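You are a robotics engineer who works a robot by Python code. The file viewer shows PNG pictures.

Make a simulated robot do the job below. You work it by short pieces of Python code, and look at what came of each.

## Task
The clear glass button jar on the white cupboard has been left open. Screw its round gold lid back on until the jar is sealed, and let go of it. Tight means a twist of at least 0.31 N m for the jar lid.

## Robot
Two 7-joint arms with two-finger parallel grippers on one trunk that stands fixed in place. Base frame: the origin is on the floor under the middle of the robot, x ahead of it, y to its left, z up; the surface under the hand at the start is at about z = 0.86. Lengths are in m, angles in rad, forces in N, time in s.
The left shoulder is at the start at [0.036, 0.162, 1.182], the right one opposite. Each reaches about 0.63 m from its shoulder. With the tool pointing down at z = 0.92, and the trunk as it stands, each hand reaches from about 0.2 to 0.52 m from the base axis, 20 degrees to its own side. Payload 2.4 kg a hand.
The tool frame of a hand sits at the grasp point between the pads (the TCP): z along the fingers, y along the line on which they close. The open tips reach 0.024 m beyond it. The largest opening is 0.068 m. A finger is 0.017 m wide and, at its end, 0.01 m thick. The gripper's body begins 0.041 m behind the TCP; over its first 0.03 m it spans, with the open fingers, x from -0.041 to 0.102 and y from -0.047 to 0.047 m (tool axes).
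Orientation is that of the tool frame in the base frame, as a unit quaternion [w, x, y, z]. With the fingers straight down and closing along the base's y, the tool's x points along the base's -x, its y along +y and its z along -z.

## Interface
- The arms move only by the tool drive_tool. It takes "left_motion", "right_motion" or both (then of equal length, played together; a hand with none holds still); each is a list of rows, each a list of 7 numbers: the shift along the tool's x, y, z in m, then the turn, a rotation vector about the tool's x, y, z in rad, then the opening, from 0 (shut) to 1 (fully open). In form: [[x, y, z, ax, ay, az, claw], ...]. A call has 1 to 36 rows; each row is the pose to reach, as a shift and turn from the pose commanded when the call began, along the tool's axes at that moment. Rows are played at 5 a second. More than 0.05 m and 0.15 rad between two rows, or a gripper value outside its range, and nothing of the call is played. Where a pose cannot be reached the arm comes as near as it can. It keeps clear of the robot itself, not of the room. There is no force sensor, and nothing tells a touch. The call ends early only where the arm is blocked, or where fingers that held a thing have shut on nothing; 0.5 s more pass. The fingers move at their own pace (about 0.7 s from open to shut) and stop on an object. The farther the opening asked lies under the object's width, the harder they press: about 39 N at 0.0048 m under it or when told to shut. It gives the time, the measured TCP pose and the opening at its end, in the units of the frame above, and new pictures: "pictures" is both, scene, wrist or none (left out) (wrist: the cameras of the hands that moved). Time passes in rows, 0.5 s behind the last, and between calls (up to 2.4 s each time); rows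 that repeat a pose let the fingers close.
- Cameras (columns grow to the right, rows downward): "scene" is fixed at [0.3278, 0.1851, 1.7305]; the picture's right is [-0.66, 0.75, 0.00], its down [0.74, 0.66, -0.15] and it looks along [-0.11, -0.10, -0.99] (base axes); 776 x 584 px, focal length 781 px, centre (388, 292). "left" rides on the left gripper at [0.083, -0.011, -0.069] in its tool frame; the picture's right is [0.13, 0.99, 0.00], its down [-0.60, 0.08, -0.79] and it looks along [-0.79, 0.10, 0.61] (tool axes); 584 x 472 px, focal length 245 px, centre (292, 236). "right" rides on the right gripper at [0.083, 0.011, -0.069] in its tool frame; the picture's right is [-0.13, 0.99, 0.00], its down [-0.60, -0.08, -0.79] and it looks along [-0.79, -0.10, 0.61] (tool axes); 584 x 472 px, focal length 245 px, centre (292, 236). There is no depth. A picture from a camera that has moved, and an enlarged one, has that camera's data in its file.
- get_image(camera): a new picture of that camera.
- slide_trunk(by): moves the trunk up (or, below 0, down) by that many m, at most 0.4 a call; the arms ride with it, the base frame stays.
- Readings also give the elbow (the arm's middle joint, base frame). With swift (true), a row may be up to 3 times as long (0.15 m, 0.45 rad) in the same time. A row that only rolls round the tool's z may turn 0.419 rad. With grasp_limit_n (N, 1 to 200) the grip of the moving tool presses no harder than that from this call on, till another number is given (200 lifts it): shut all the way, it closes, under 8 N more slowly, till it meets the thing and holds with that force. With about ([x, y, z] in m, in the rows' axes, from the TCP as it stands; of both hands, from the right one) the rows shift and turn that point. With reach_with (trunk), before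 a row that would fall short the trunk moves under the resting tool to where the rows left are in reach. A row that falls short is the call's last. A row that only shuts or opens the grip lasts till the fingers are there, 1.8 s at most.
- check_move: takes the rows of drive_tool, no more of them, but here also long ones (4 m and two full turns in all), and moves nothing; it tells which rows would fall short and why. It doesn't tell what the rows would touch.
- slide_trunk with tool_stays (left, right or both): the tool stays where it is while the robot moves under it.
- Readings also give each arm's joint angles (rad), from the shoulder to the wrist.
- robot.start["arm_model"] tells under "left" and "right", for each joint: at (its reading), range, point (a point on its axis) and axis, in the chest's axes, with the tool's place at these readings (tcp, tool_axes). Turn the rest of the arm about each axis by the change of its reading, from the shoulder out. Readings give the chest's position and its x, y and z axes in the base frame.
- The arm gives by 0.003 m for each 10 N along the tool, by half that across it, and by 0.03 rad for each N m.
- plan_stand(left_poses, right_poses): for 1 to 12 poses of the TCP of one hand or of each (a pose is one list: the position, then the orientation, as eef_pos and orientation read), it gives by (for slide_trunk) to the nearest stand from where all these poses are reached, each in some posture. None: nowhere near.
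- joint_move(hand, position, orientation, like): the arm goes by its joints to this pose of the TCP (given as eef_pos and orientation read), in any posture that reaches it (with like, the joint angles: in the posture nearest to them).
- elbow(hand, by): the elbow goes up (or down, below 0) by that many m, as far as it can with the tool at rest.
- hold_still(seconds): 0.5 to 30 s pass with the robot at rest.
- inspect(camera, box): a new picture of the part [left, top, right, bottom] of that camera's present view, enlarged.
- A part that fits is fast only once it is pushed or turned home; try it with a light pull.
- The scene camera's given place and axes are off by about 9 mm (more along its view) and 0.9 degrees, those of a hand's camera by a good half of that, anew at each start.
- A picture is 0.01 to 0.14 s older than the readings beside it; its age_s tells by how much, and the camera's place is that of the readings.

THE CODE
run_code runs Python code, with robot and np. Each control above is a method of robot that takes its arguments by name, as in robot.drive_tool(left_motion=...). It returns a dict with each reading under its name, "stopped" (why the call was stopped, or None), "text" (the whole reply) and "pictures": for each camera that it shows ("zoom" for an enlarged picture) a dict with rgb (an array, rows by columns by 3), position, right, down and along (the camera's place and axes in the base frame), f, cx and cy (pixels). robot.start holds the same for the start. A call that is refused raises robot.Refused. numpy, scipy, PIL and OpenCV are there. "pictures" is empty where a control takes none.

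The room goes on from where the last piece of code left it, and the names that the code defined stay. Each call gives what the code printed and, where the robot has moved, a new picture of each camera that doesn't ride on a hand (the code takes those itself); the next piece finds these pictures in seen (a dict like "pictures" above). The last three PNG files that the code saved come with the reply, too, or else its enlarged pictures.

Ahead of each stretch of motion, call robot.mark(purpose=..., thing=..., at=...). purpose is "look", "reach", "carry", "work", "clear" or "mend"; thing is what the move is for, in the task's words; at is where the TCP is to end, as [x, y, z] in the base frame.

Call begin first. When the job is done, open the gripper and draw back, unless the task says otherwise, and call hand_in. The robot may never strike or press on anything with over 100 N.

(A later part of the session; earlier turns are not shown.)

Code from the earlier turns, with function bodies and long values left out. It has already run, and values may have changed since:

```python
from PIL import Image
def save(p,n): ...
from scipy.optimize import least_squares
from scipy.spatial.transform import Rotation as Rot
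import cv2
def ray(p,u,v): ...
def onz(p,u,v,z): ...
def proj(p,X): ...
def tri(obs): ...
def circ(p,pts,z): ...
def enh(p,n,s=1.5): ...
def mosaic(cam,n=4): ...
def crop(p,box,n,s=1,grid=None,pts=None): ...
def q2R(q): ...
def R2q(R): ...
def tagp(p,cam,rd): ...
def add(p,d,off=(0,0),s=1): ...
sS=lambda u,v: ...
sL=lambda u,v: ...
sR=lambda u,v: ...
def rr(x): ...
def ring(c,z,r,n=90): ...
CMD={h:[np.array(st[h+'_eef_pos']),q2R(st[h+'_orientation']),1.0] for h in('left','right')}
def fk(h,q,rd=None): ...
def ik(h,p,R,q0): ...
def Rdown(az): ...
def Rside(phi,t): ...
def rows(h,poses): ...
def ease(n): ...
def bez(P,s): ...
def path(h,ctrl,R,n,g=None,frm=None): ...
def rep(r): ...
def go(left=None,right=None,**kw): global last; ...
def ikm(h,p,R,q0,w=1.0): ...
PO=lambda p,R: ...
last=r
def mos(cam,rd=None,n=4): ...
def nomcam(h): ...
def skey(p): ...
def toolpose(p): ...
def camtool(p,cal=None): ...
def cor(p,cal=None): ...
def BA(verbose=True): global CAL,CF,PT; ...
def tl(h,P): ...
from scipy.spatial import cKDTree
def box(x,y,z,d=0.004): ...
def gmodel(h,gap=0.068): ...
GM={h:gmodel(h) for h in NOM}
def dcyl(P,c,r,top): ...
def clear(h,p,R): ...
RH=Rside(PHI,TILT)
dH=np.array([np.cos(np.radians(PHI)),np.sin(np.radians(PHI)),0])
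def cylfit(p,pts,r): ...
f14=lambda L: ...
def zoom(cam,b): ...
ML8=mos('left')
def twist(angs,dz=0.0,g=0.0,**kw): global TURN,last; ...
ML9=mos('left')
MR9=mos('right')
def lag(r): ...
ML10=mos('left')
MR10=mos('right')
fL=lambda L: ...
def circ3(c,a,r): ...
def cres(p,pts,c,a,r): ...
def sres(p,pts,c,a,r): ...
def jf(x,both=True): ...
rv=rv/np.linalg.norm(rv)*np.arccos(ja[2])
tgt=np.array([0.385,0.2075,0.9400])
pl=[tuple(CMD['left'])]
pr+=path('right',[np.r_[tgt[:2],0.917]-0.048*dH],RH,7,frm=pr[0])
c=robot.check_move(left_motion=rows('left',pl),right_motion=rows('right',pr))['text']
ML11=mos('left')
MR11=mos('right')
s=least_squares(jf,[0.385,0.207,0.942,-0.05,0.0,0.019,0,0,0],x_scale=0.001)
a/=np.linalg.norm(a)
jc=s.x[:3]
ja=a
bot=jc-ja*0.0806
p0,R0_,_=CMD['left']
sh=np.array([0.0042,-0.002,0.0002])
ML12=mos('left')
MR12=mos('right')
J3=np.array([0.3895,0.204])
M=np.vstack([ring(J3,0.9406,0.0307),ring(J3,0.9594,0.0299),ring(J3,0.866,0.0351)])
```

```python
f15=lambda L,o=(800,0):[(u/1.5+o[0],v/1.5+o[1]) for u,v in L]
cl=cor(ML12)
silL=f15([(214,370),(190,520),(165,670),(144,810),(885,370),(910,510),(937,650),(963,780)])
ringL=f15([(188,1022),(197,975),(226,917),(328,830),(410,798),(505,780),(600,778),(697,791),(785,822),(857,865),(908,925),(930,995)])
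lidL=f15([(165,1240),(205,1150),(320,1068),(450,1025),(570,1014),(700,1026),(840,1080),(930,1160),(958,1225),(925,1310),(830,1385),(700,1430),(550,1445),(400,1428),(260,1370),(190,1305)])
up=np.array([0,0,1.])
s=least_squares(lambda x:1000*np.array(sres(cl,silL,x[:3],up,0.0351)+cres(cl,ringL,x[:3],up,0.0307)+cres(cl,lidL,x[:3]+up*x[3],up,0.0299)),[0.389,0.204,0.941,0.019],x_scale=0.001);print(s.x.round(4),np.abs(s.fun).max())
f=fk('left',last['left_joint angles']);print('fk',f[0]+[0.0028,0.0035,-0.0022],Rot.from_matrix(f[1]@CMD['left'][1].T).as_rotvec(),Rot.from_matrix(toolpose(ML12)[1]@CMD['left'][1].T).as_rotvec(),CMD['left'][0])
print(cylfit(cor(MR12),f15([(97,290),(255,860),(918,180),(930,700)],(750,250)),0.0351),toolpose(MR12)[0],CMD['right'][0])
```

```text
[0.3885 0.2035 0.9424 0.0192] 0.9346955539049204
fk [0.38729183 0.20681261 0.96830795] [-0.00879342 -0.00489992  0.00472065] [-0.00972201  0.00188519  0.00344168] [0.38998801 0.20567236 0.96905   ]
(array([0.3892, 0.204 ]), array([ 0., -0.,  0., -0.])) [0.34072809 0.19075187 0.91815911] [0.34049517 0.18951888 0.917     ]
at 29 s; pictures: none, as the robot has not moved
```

```python
CMD['left'][0]=np.array([0.3884,0.2052,0.969]);CMD['left'][1]=Rot.from_rotvec([-0.006,0,0.003]).as_matrix()@CMD['left'][1]
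J3=np.array([0.3888,0.2037]);g=np.r_[J3,0.9725]
robot.mark(purpose='reach',thing='gold lid',at=[*map(float,g)])
r=go(left=path('left',[g],Rdown(2),4))
print(fk('left',r['left_joint angles'])[0]+[0.0028,0.0035,-0.0022])
e=np.array(r['left_eef_pos'])-g;er=Rot.from_matrix(q2R(r['left_orientation'])@CMD['left'][1].T).as_rotvec()
angs=-np.cumsum([0.15,0.3]+[0.4]*11+[0.25,0.12])
c=robot.check_move(left_motion=[[0,0,0,0,0,float(a),1.0] for a in angs])['text'];print(c)
if c.startswith('every row') and np.linalg.norm(e[:2])<0.0018 and np.linalg.norm(er[:2])<0.015:
    r=twist(angs,g=1.0)
ML13=mos('left');MR13=mos('right')
M=np.vstack([ring(J3,0.9406,0.0307),ring(J3,0.9594,0.0299),ring(J3,0.866,0.0351)])
crop(ML13,(800,0,1600,1000),'a.png',1.5,pts=proj(cor(ML13),M));crop(MR13,(750,250,1550,1200),'b.png',1.5,pts=proj(cor(MR13),M))
print(toolpose(ML13)[0])
```

```text
t 30.4 stopped None chest [0.0386, 0.0033, 1.0522]
left [0.3898 0.2034 0.9716] err mm [ 1.  -0.3 -0.9] rot err(base) [-0.004   0.0019 -0.0029] gap 0.0677 q [-0.827, 2.278, 1.091, 1.688, 1.948, -1.531, -2.389]
right [0.3408 0.1904 0.9186] err mm [0.3 0.9 1.6] rot err(base) [-0.0009  0.0027 -0.0056] gap 0.0674 q [1.929, -0.379, -1.974, 1.772, -2.625, 1.491, -1.051]
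[0.38780204 0.20486153 0.97175516]
every row is in reach
t 33.7 stopped None chest [0.0384, 0.0031, 1.0526]
left [0.3894 0.2029 0.9717] err mm [ 0.6 -0.8 -0.8] rot err(base) [ 0.0017 -0.001   0.0016] gap 0.0677 q [-0.564, 2.431, 0.672, 1.693, 2.175, -1.302, 2.721]
right [0.3407 0.1904 0.9186] err mm [0.2 0.9 1.6] rot err(base) [-0.0004  0.     -0.0055] gap 0.0674 q [1.927, -0.379, -1.976, 1.77, -2.625, 1.489, -1.051]
turn 28.64788975654116
[0.38863336 0.20233871 0.97170594]
at 34 s; pictures: scene, a.png, b.png
```

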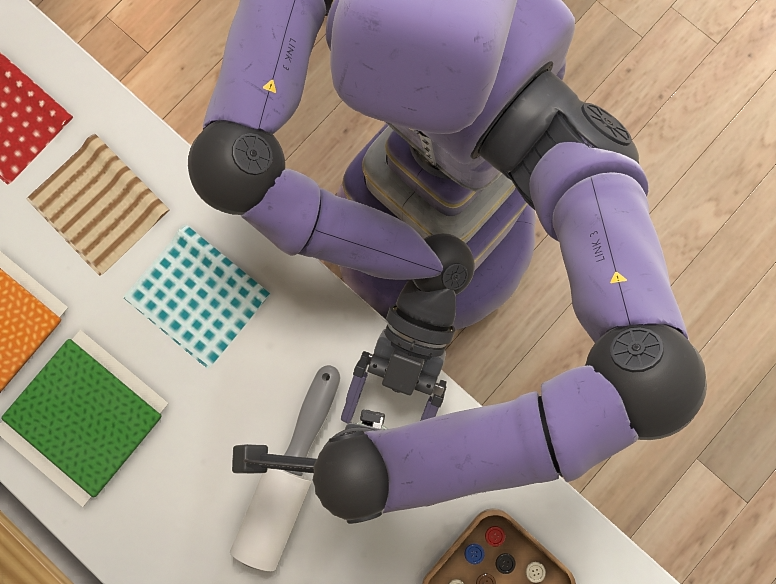

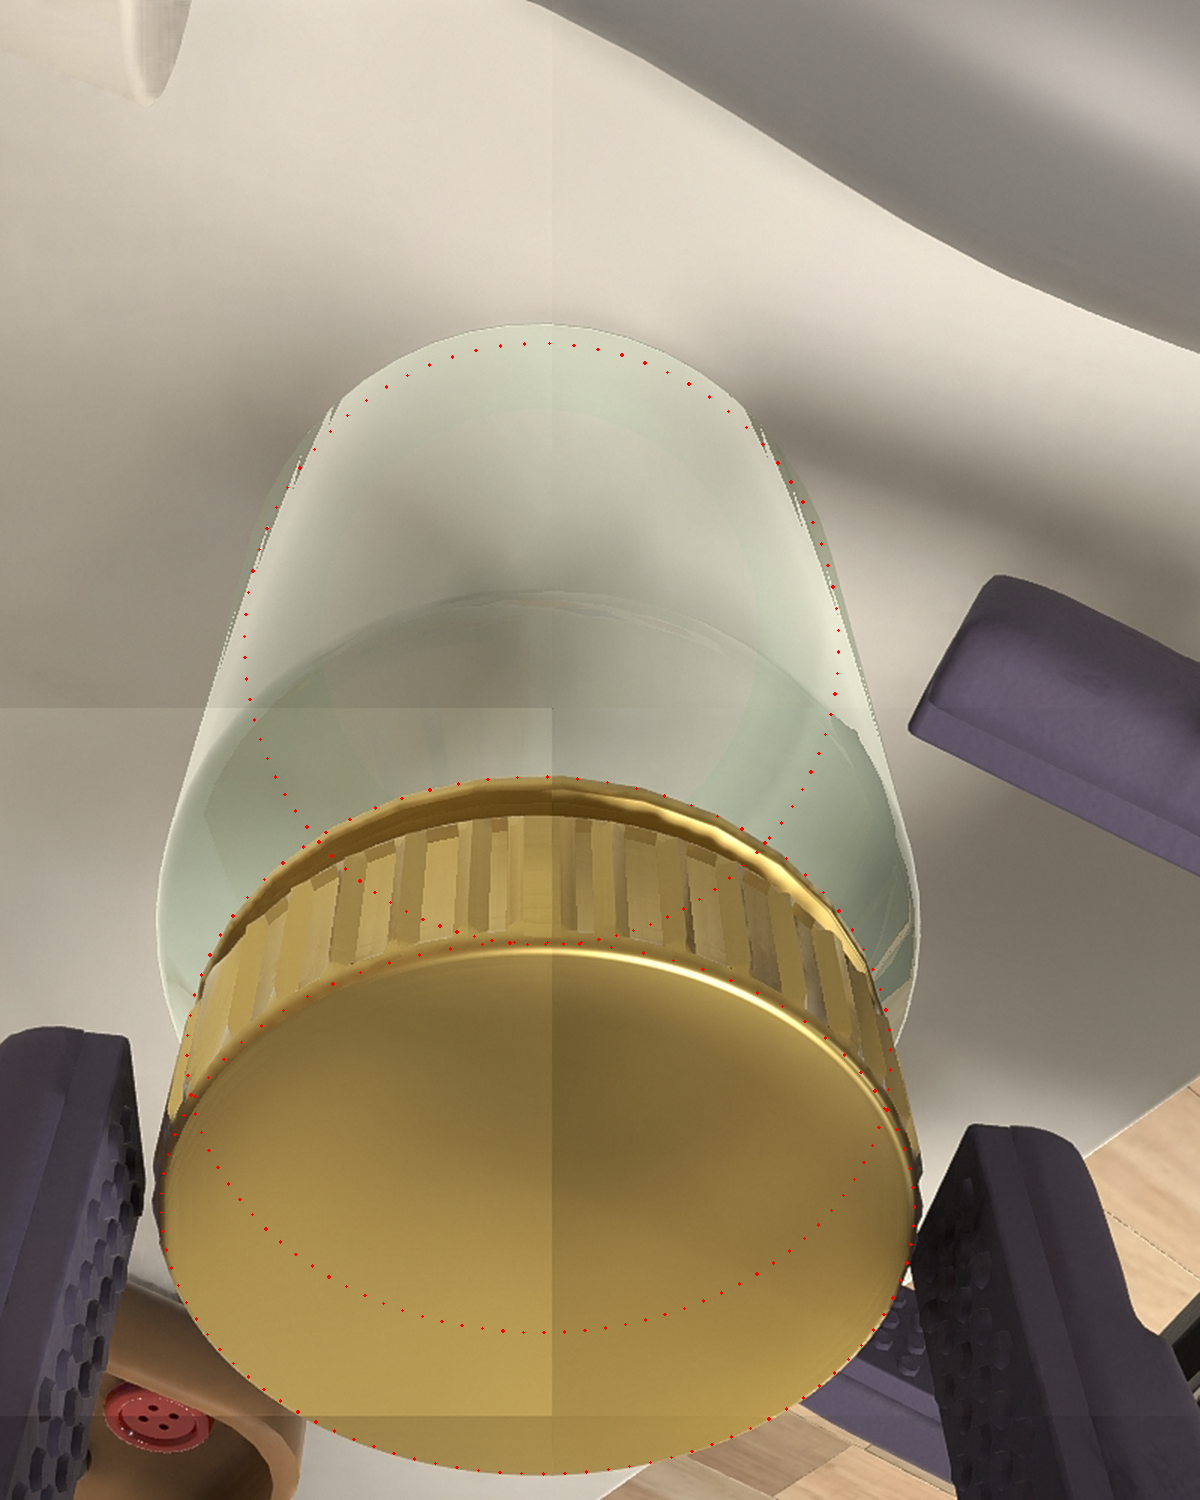

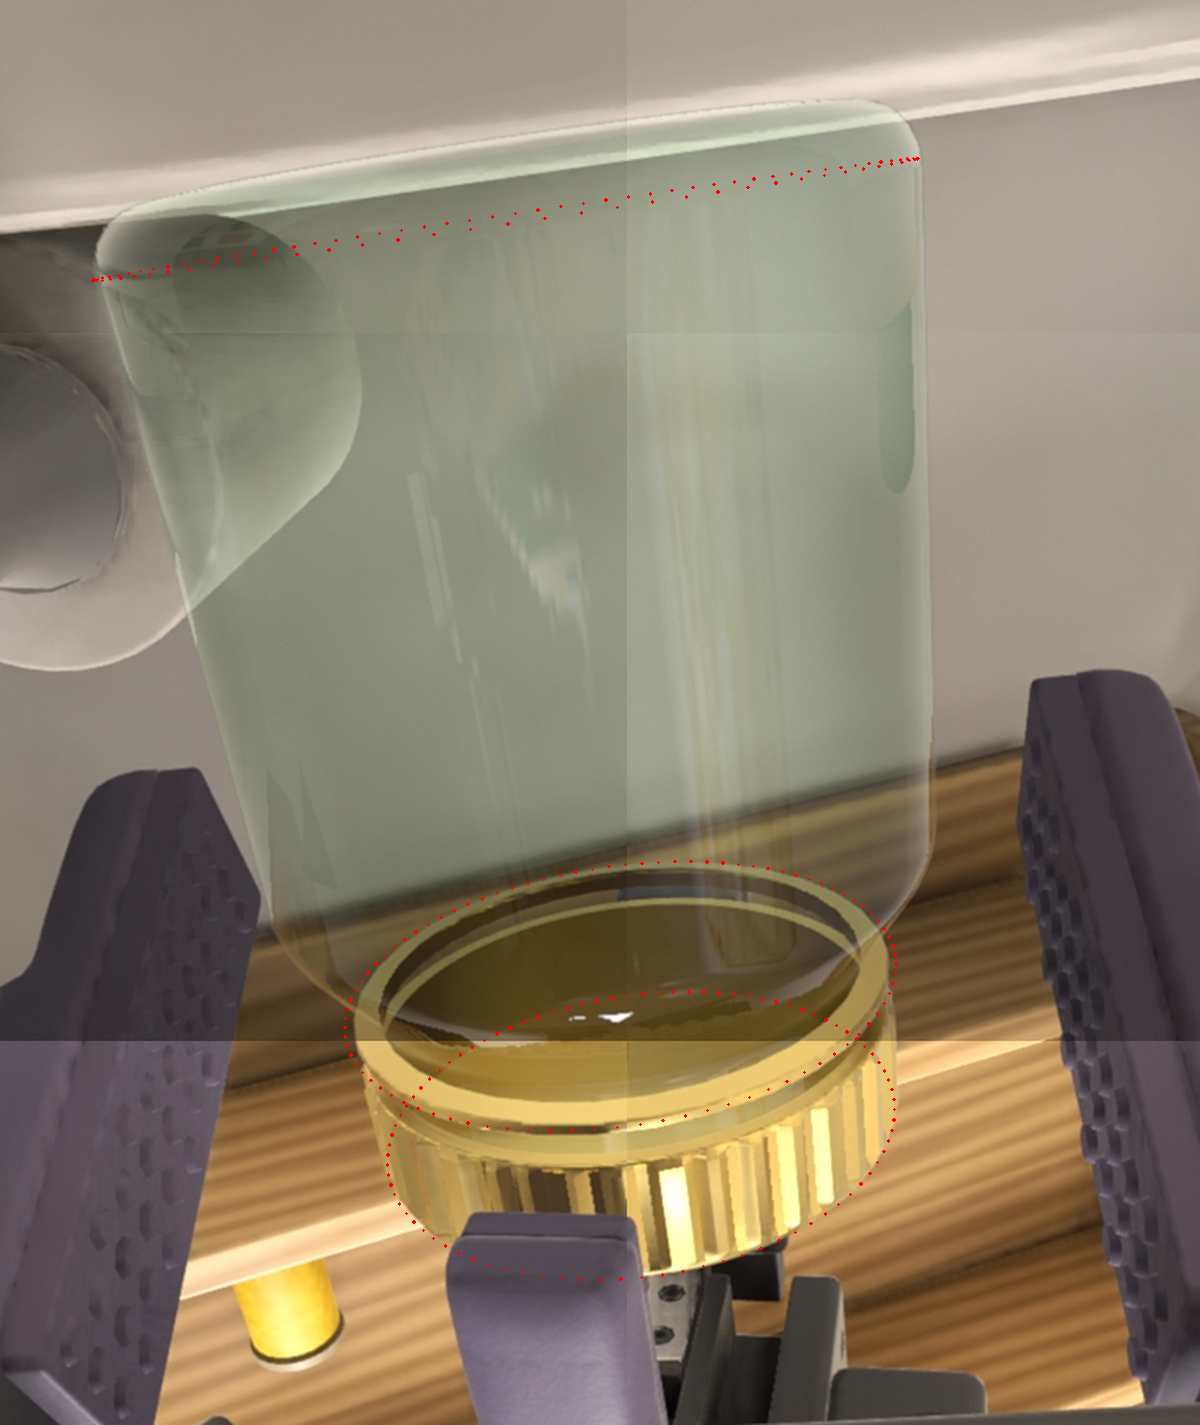

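```python
p0,RL_,_=CMD['left'];g=p0+[0.0002,0.0013,-0.0005];sh=np.array([-0.0166,-0.0008,0])
pl=[(g,RL_,1.0),(g,RL_,0.0)]+[(g+sh*s_+[0,0,dz],RL_,0.0) for s_,dz in[(0.05,0.0025),(0.35,0.004),(0.75,0.004),(0.97,0.003),(1,0),(1,-0.004),(1,-0.007),(1,-0.0075)]]
q0,RR_,_=CMD['right'];pr=[(q0+dH*d_,RR_,1.0) for d_ in[0]*7+[0.001,0.0028,0.004]]
c=robot.check_move(left_motion=rows('left',pl),right_motion=rows('right',pr))['text'];print(c);assert c.startswith('every row')
robot.mark(purpose='mend',thing='button jar',at=[*map(float,g+sh)])
r=go(left=pl,right=pr,grasp_limit_n=39)
def fkerr(r,h='left'):
    f=fk(h,r[h+'_joint angles'],r);return ((f[0]-CMD[h][0])*1000).round(1),Rot.from_matrix(f[1]@CMD[h][1].T).as_rotvec().round(4)
print(fkerr(r),fkerr(r,'right'))
ML14=mos('left');MR14=mos('right')
crop(ML14,(800,200,1600,1000),'a.png',2);crop(MR14,(750,250,1550,1250),'b.png',1.5)
print(toolpose(ML14)[0],toolpose(MR14)[0])
```

```text
every row is in reach
t 36.1 stopped None chest [0.0363, 0.003, 1.0536]
left [0.3737 0.2032 0.971 ] err mm [ 1.3 -1.   6.5] rot err(base) [ 0.0017 -0.001  -0.0055] gap 0.0599 q [-0.522, 2.391, 0.649, 1.777, 2.157, -1.29, 2.747]
right [0.3407 0.1903 0.9186] err mm [-3.5 -0.7  1.6] rot err(base) [ 0.0026  0.0051 -0.0005] gap 0.0678 q [1.923, -0.375, -1.979, 1.761, -2.628, 1.473, -1.052]
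(array([-3.6, -1.1,  8.9]), array([ 0.0021, -0.0034, -0.0047])) (array([-7.3, -2. ,  3.2]), array([ 0.0053,  0.0021, -0.0032]))
[0.37276051 0.20321873 0.97085571] [0.34124138 0.1901078  0.91793215]
at 36 s; pictures: scene, a.png, b.png
```

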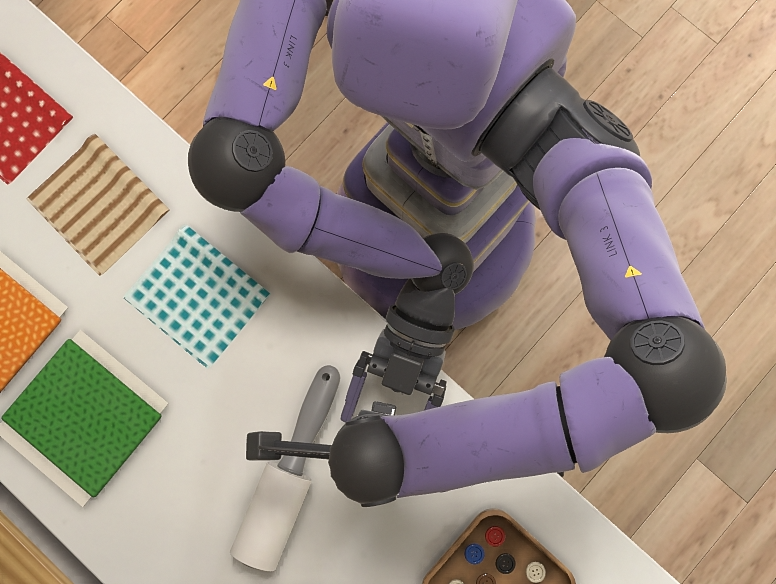

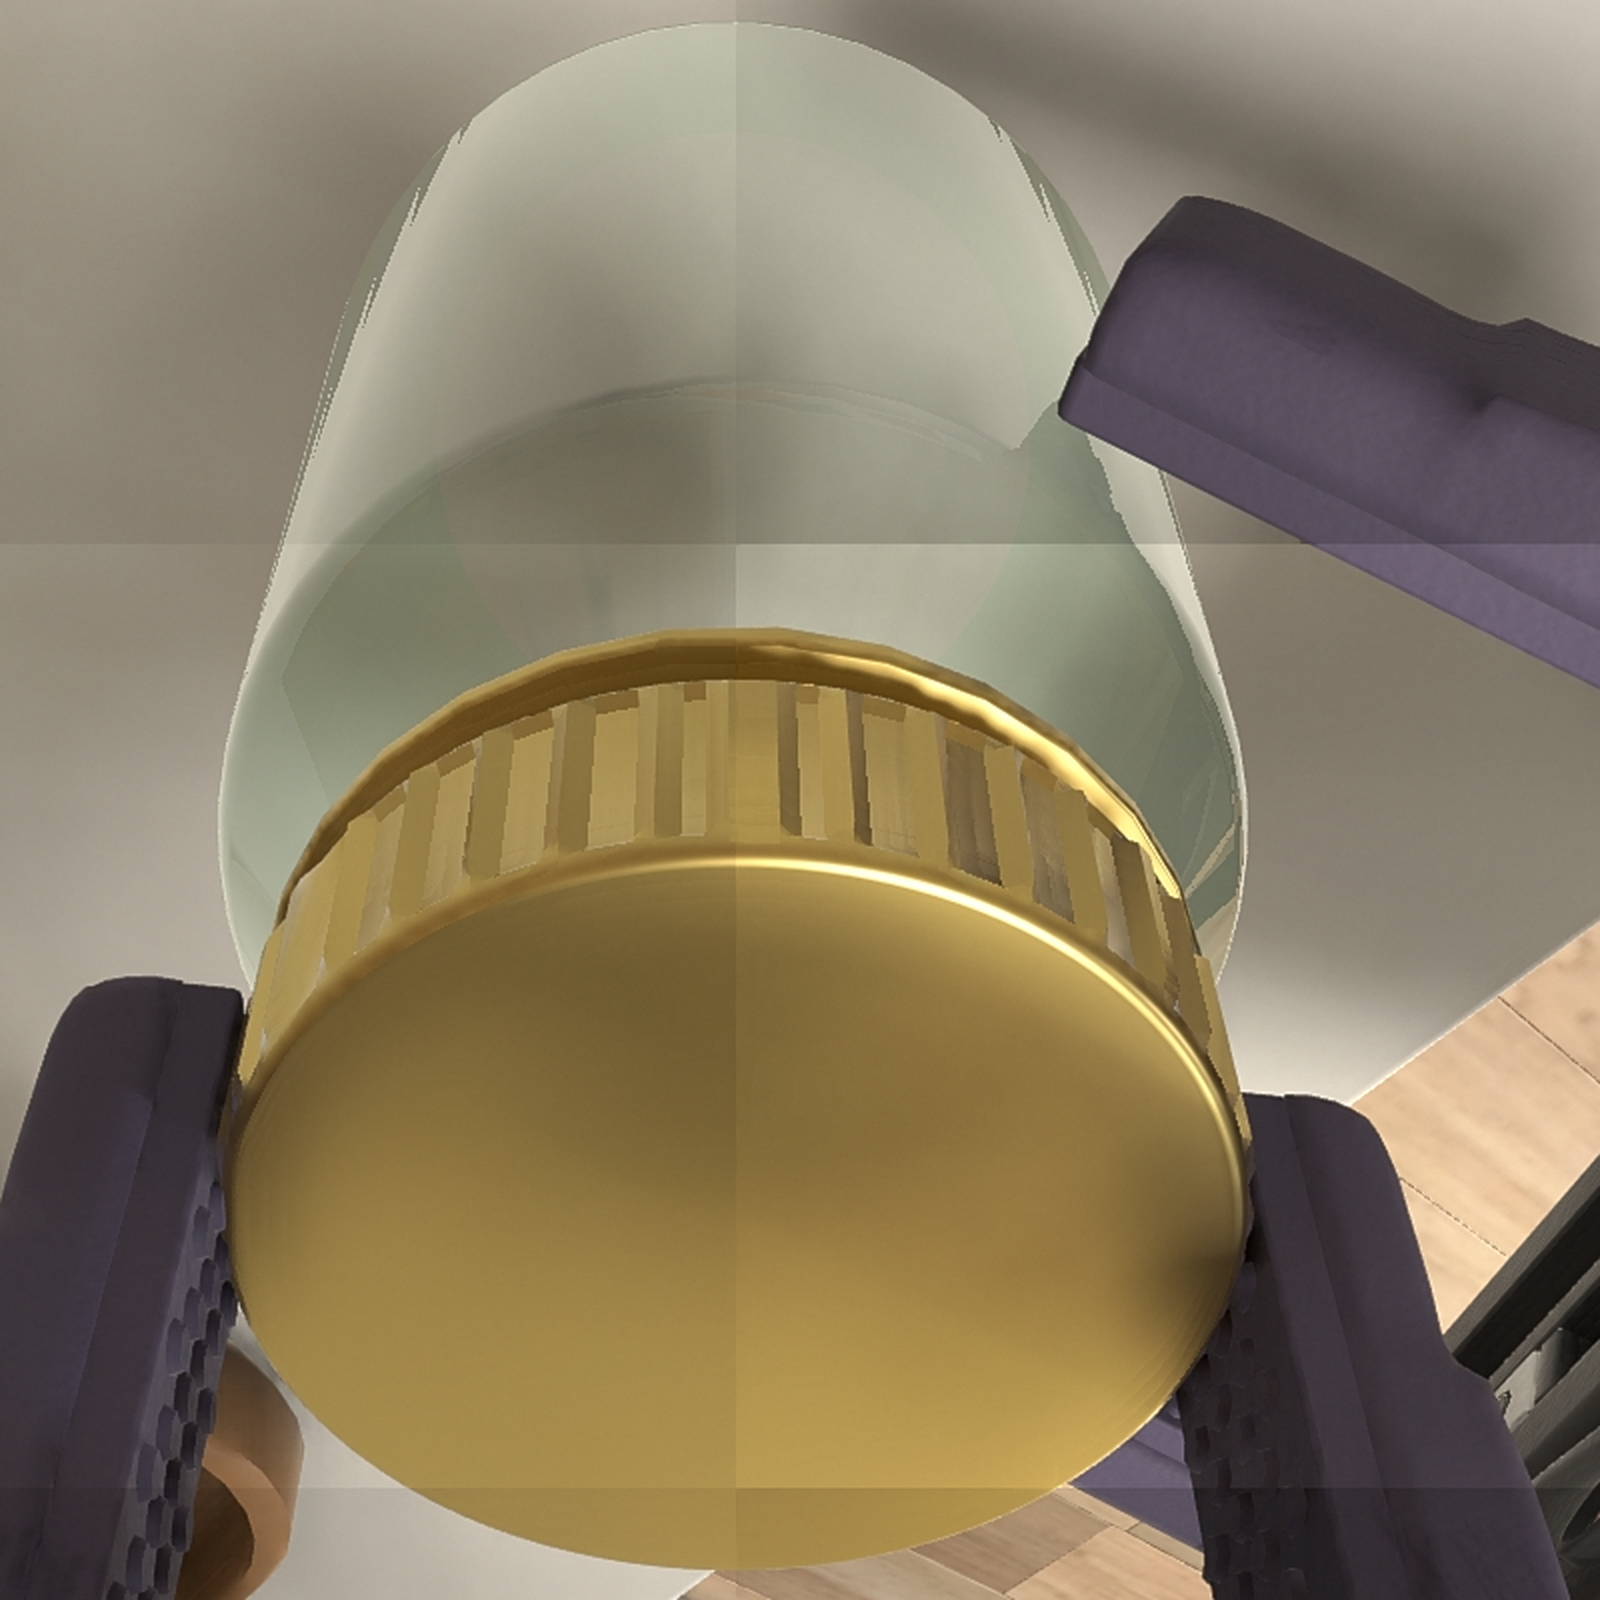

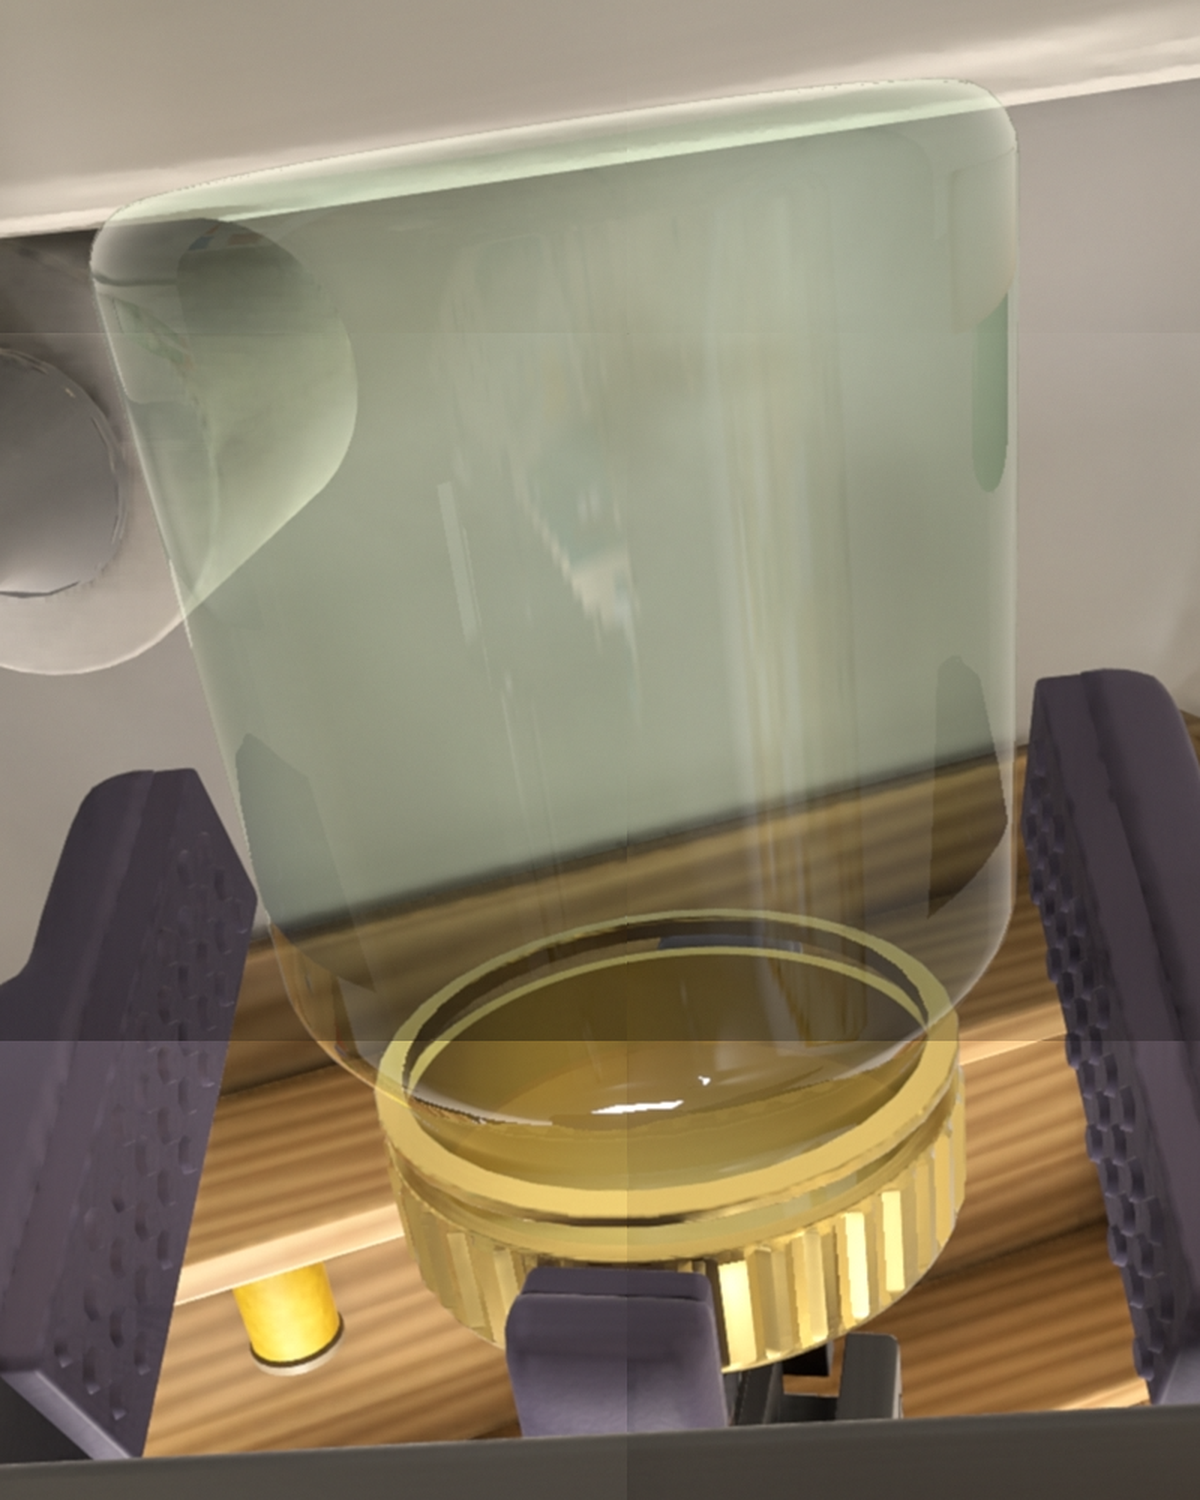

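```python
TURN=0
robot.mark(purpose='work',thing='gold lid',at=[0.373,0.203,0.971])
r=twist(np.cumsum([0.04,0.08,0.09,0.07,0.03]),dz=0.002)
print(fkerr(r),fkerr(r,'right'))
ML15=mos('left');MR15=mos('right')
def stack(ps,b,n,s=2):
    Image.fromarray(np.vstack([np.array(Image.fromarray(p['rgb']).crop(b).resize((int((b[2]-b[0])*s),int((b[3]-b[1])*s)),Image.LANCZOS)) for p in ps])).save(n)
stack([ML14,ML15],(880,480,1460,760),'a.png',3);crop(MR15,(750,250,1550,1250),'b.png',1.5)
print(toolpose(ML15)[0],toolpose(MR15)[0])
```

```text
t 37.6 stopped None chest [0.0362, -0.0004, 1.0543]
left [0.3741 0.2027 0.971 ] err mm [ 1.7 -1.5  8.5] rot err(base) [-0.0053 -0.0035  0.0057] gap 0.0599 q [-0.546, 2.365, 0.691, 1.777, 2.129, -1.312, 2.463]
right [0.3426 0.1906 0.918 ] err mm [-1.6 -0.4  1. ] rot err(base) [ 0.0034  0.0036 -0.005 ] gap 0.0676 q [1.923, -0.379, -1.981, 1.749, -2.628, 1.47, -1.056]
turn 17.761691649055525
(array([-3.2, -4.3, 11.7]), array([-0.0017, -0.0069,  0.0062])) (array([-5.6, -4.4,  4.3]), array([ 0.0042, -0.0025, -0.0062]))
[0.3736505  0.20299095 0.97133789] [0.34312773 0.1910394  0.91791511]
at 38 s; pictures: scene, a.png, b.png
```

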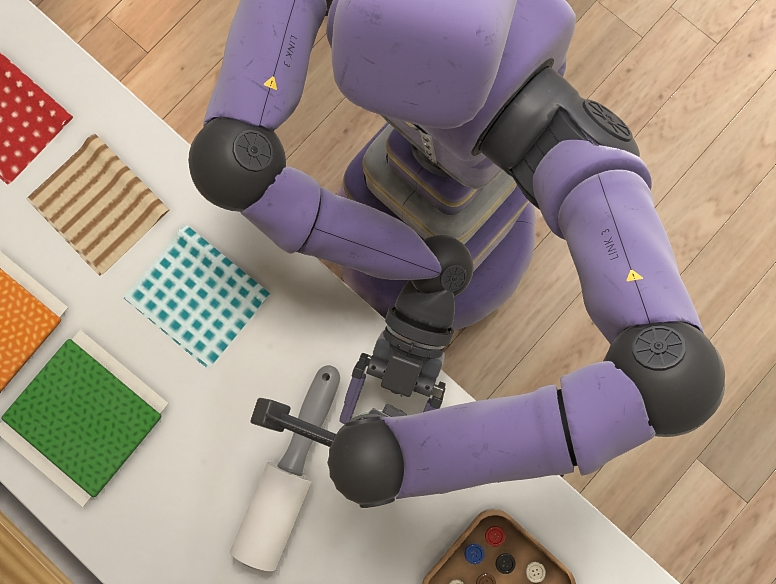

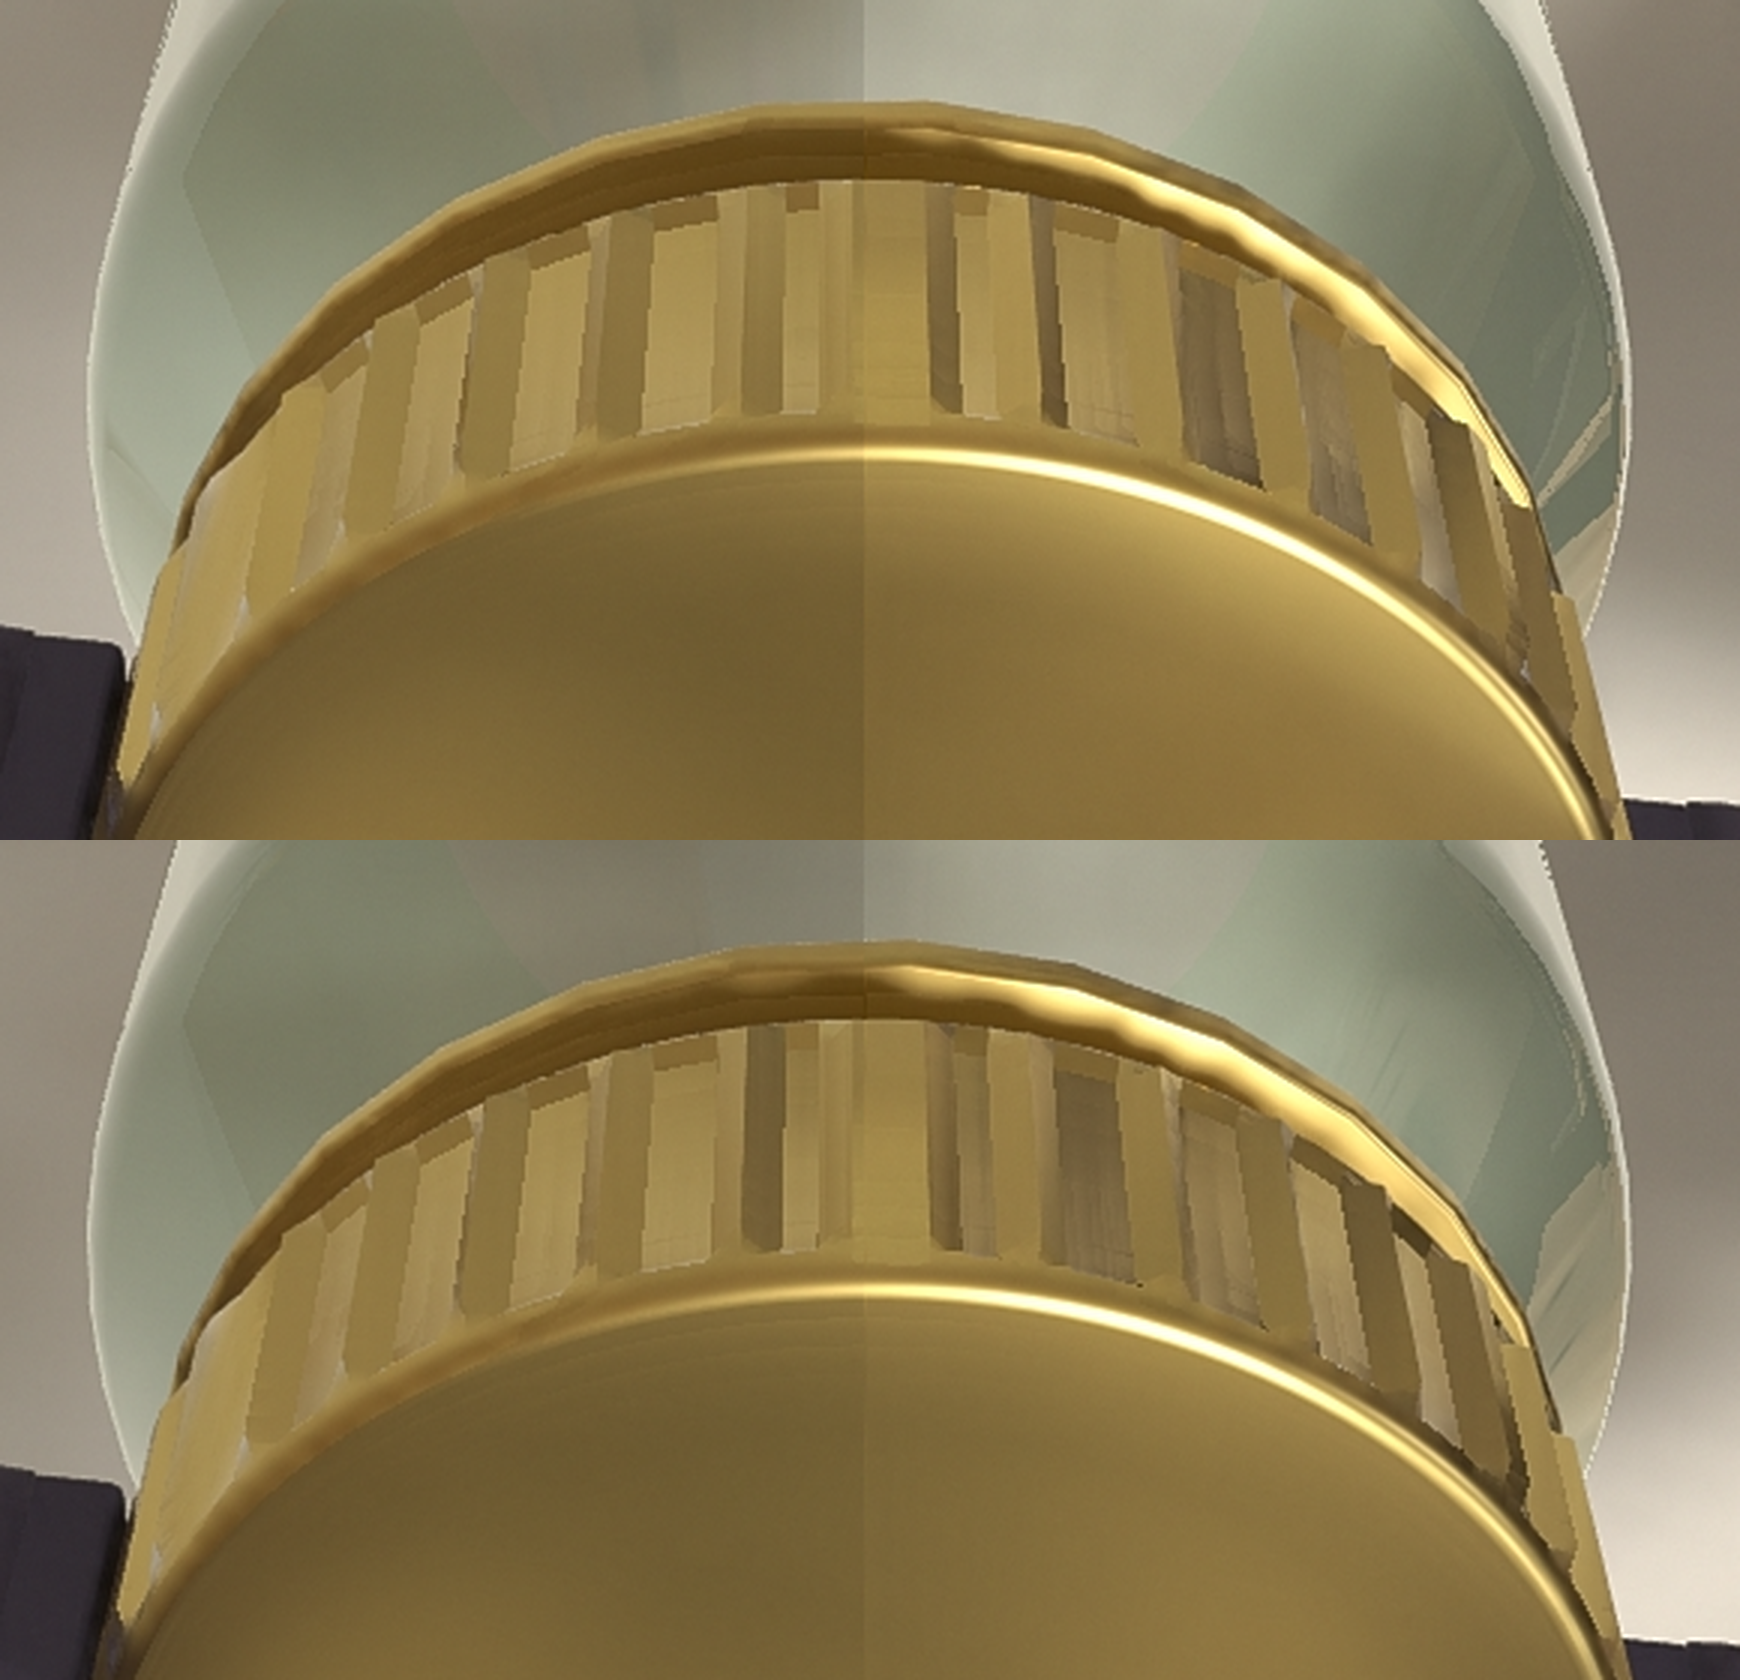

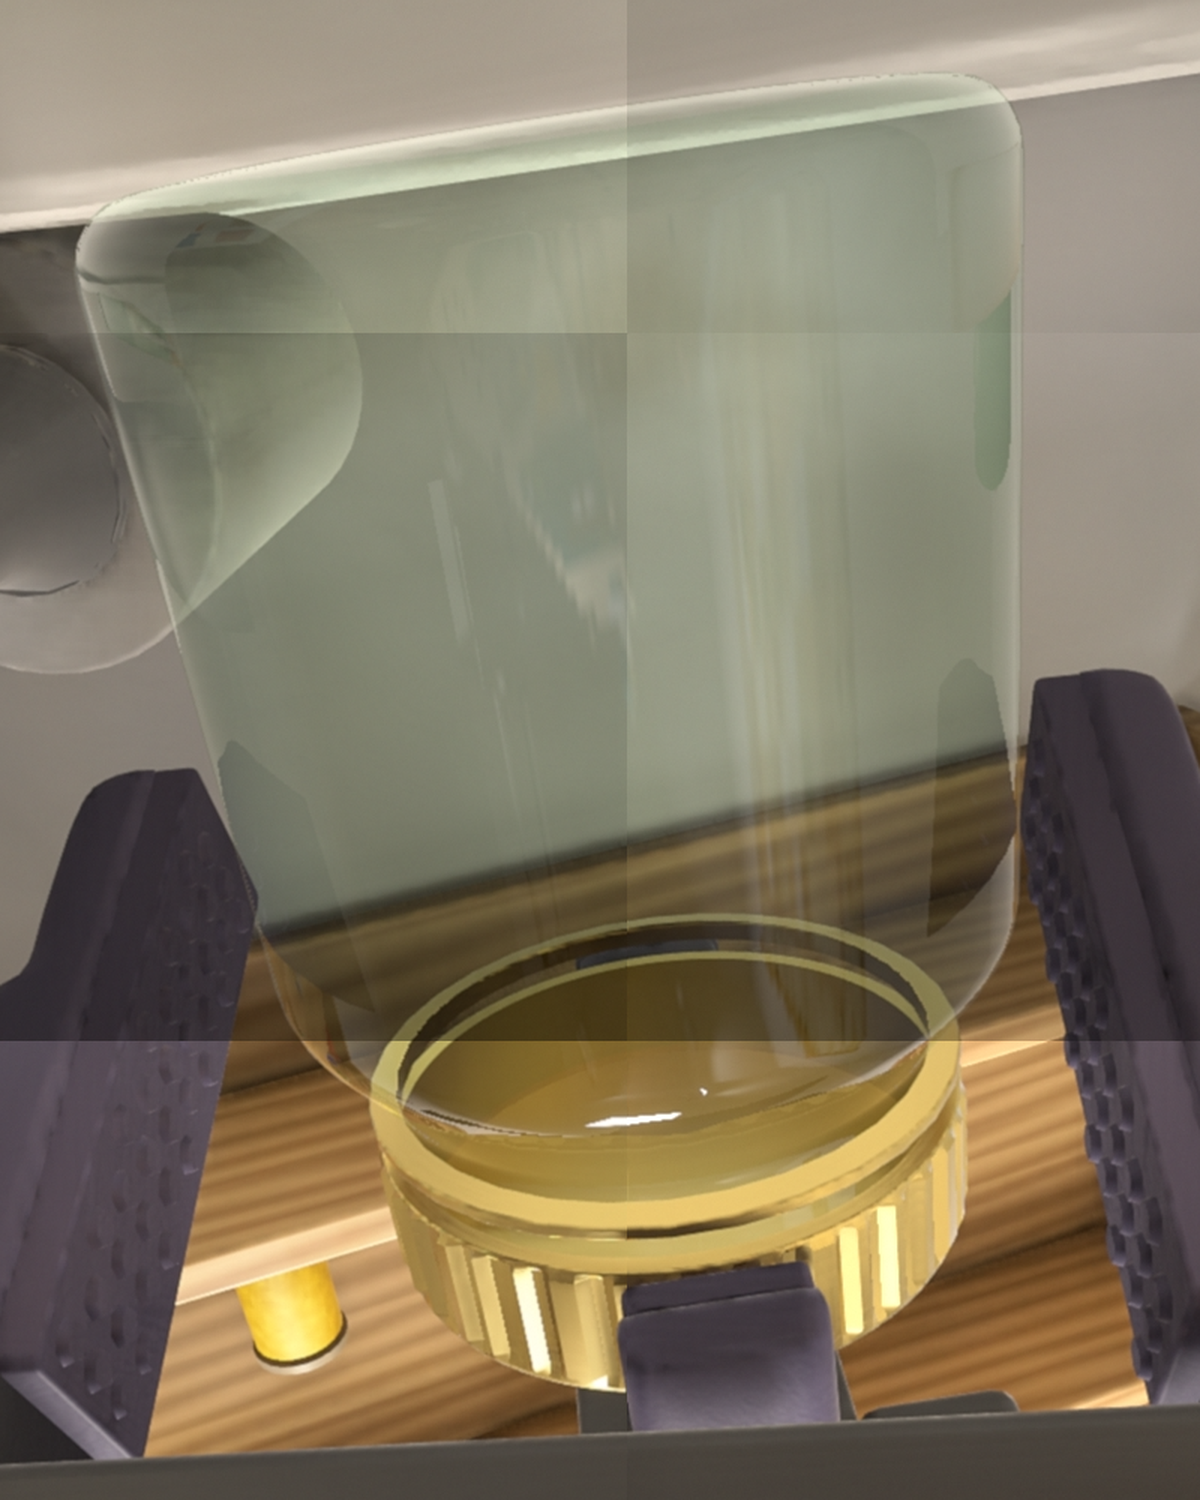

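```python
def fkq(q,ch,az):
    rd=dict(last);rd['chest position']=ch;f=fk('left',q,rd);return Rot.from_matrix(f[1]@Rdown(az).T).as_rotvec().round(4)
print('level',fkq([-0.827,2.278,1.091,1.688,1.948,-1.531,-2.389],[0.0386,0.0033,1.0522],2),'unwound',fkq([-0.564,2.431,0.672,1.693,2.175,-1.302,2.721],[0.0384,0.0031,1.0526],2+np.degrees(5.22)),last['chest axes'])
def outline(p):
    a=p['rgb'].astype(float);g=(a[...,0]-a[...,2])/(a[...,0]+a[...,2]+1);U=np.arange(990,1350);V=[]
    for u in U:
        col=g[470:640,u];i=np.argmax(col>0.22);lo=np.median(col[max(0,i-8):i-3]);lum=a[470:640,u,2];l0=np.median(lum[i-7:i-3]);l1=np.median(lum[i+2:i+5])
        V.append(470+i-3+np.sum(np.clip((lum[i-3:i+3]-l1)/(l0-l1),-0.3,1.3)))
    return U,np.array(V)
import matplotlib;matplotlib.use('Agg');import matplotlib.pyplot as plt
fig,ax=plt.subplots(2,1,figsize=(12,9))
for nm,p in(('14',ML14),('15',ML15)):
    U,V=outline(p);P=np.array([onz(camtool(p),u+.5,v,0.030) for u,v in zip(U,V)]);an=np.degrees(np.arctan2(P[:,1],P[:,0]));rr_=np.hypot(P[:,0],P[:,1])*1000
    ax[0].plot(an,rr_,label=nm);print(nm,'ring edge mean row',V.mean())
    ax[1].plot(p['rgb'][500:660,1170:1182].astype(float).mean((1,2)),label=nm)
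ax[0].legend();fig.savefig('a.png')
stack([MR9,MR14,MR15],(980,940,1420,1180),'b.png',3)
```

```text
level [ 0.001  -0.0039 -0.0057] unwound [ 0.0038 -0.0061  0.0024] [[0.9904, -0.0001, -0.1383], [0.0, 1.0, -0.0007], [0.1383, 0.0007, 0.9904]]
Traceback (most recent call last):
  File "code39", line 10, in <module>
    import matplotlib;matplotlib.use('Agg');import matplotlib.pyplot as plt
    ^^^^^^^^^^^^^^^^^
ModuleNotFoundError: No module named 'matplotlib'
at 38 s; pictures: none, as the robot has not moved
```

```python
def facets(p,z=0.030):
    U,V=outline(p);ct=camtool(p);P=np.array([onz(ct,u+.5,v,z) for u,v in zip(U,V)]);an=np.arctan2(P[:,1],P[:,0]);rr_=np.hypot(P[:,0],P[:,1])*1000
    out=[]
    for N in(24,26,28,30,32):
        A=np.c_[np.vander(an,4),np.cos(N*an),np.sin(N*an)];c=np.linalg.lstsq(A,rr_,rcond=None)[0];out.append((N,round(float(np.hypot(*c[-2:])),3),round(float(np.degrees(np.arctan2(c[-1],c[-2])/N)),2)))
    return round(float(V.mean()),2),max(out,key=lambda t:t[1])
def vshift(p,q,b):
    f=lambda x:cv2.GaussianBlur(x['rgb'][b[1]:b[3],b[0]:b[2]].astype(np.float32).mean(2),(0,0),1)
    A,B=f(p),f(q);W=np.eye(2,3,dtype=np.float32)
    try: cc,W=cv2.findTransformECC(A,B,W,cv2.MOTION_TRANSLATION);return W[:,2].round(2),round(cc,3)
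    except Exception as e: return None
for nm,p in(('8',ML8),('9',ML9),('13',ML13),('14',ML14),('15',ML15)): print(nm,facets(p))
print('lid top edge',vshift(ML14,ML15,(1100,615,1260,645)),'far edge',vshift(ML14,ML15,(1150,965,1250,995)))
stack([MR9,MR14,MR15],(980,940,1420,1180),'b.png',3)
```

```text
8 (512.34, (24, 0.015, 2.52))
9 (523.76, (32, 0.032, 2.05))
13 (539.22, (32, 0.059, 5.32))
14 (534.81, (32, 0.059, -3.24))
15 (535.06, (32, 0.062, -4.37))
lid top edge (array([-0.41, -1.31], dtype=float32), 0.933) far edge (array([4.17, 0.41], dtype=float32), 0.76)
at 38 s; pictures: none, as the robot has not moved
```

```python
q0,RR_,_=CMD['right']
robot.mark(purpose='reach',thing='button jar',at=[0.344,0.191,0.918])
r=go(right=[(q0+0.002*dH,RR_,1.0),(q0+0.004*dH,RR_,1.0),(q0+0.004*dH,RR_,0.92)],grasp_limit_n=39)
print(fkerr(r),fkerr(r,'right'))
ML16=mos('left');print(facets(ML16))
if r['right_finger_gap']>0.0645 and not r['stopped']:
    robot.mark(purpose='work',thing='gold lid',at=[0.374,0.203,0.971])
    r=twist([0.02,0.045,0.06]);print(fkerr(r),fkerr(r,'right'))
ML17=mos('left');MR17=mos('right');print(facets(ML17))
stack([ML16,ML17],(880,480,1460,760),'a.png',3);crop(MR17,(750,250,1550,1250),'b.png',1.5)
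print(toolpose(ML17)[0],toolpose(MR17)[0])
```

```text
t 38.7 stopped None chest [0.0357, 0.0006, 1.0529]
left [0.3745 0.2035 0.9715] err mm [ 2.1 -0.7  9. ] rot err(base) [-0.0012 -0.0016  0.    ] gap 0.0599 q [-0.55, 2.367, 0.693, 1.77, 2.131, -1.314, 2.454]
right [0.3437 0.1918 0.9185] err mm [-4.2 -0.7  1.5] rot err(base) [ 0.0029  0.0035 -0.0078] gap 0.0672 q [1.922, -0.379, -1.981, 1.737, -2.625, 1.461, -1.061]
(array([-2.7, -3.2, 10.5]), array([-0.0023, -0.0059,  0.0011])) (array([-7.4, -4.2,  3.1]), array([ 0.0041, -0.0007, -0.0089]))
(535.12, (32, 0.064, -4.36))
t 39.6 stopped None chest [0.0359, 0.0009, 1.053]
left [0.3746 0.2037 0.9714] err mm [ 2.2 -0.5  8.9] rot err(base) [-0.0041 -0.0018  0.0188] gap 0.0599 q [-0.552, 2.361, 0.698, 1.772, 2.126, -1.314, 2.414]
right [0.3437 0.1921 0.9185] err mm [-4.2 -0.4  1.5] rot err(base) [ 0.0011  0.0043 -0.0163] gap 0.0671 q [1.922, -0.384, -1.979, 1.731, -2.62, 1.466, -1.061]
turn 21.19943841984046
(array([-2.4, -2.7, 10.5]), array([-0.0053, -0.0091,  0.0192])) (array([-7.3, -3.4,  3.6]), array([ 0.0041, -0.001 , -0.0153]))
(535.12, (32, 0.064, 5.33))
[0.37439224 0.20338936 0.97125557] [0.34424532 0.19164218 0.91877512]
at 40 s; pictures: scene, a.png, b.png
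```

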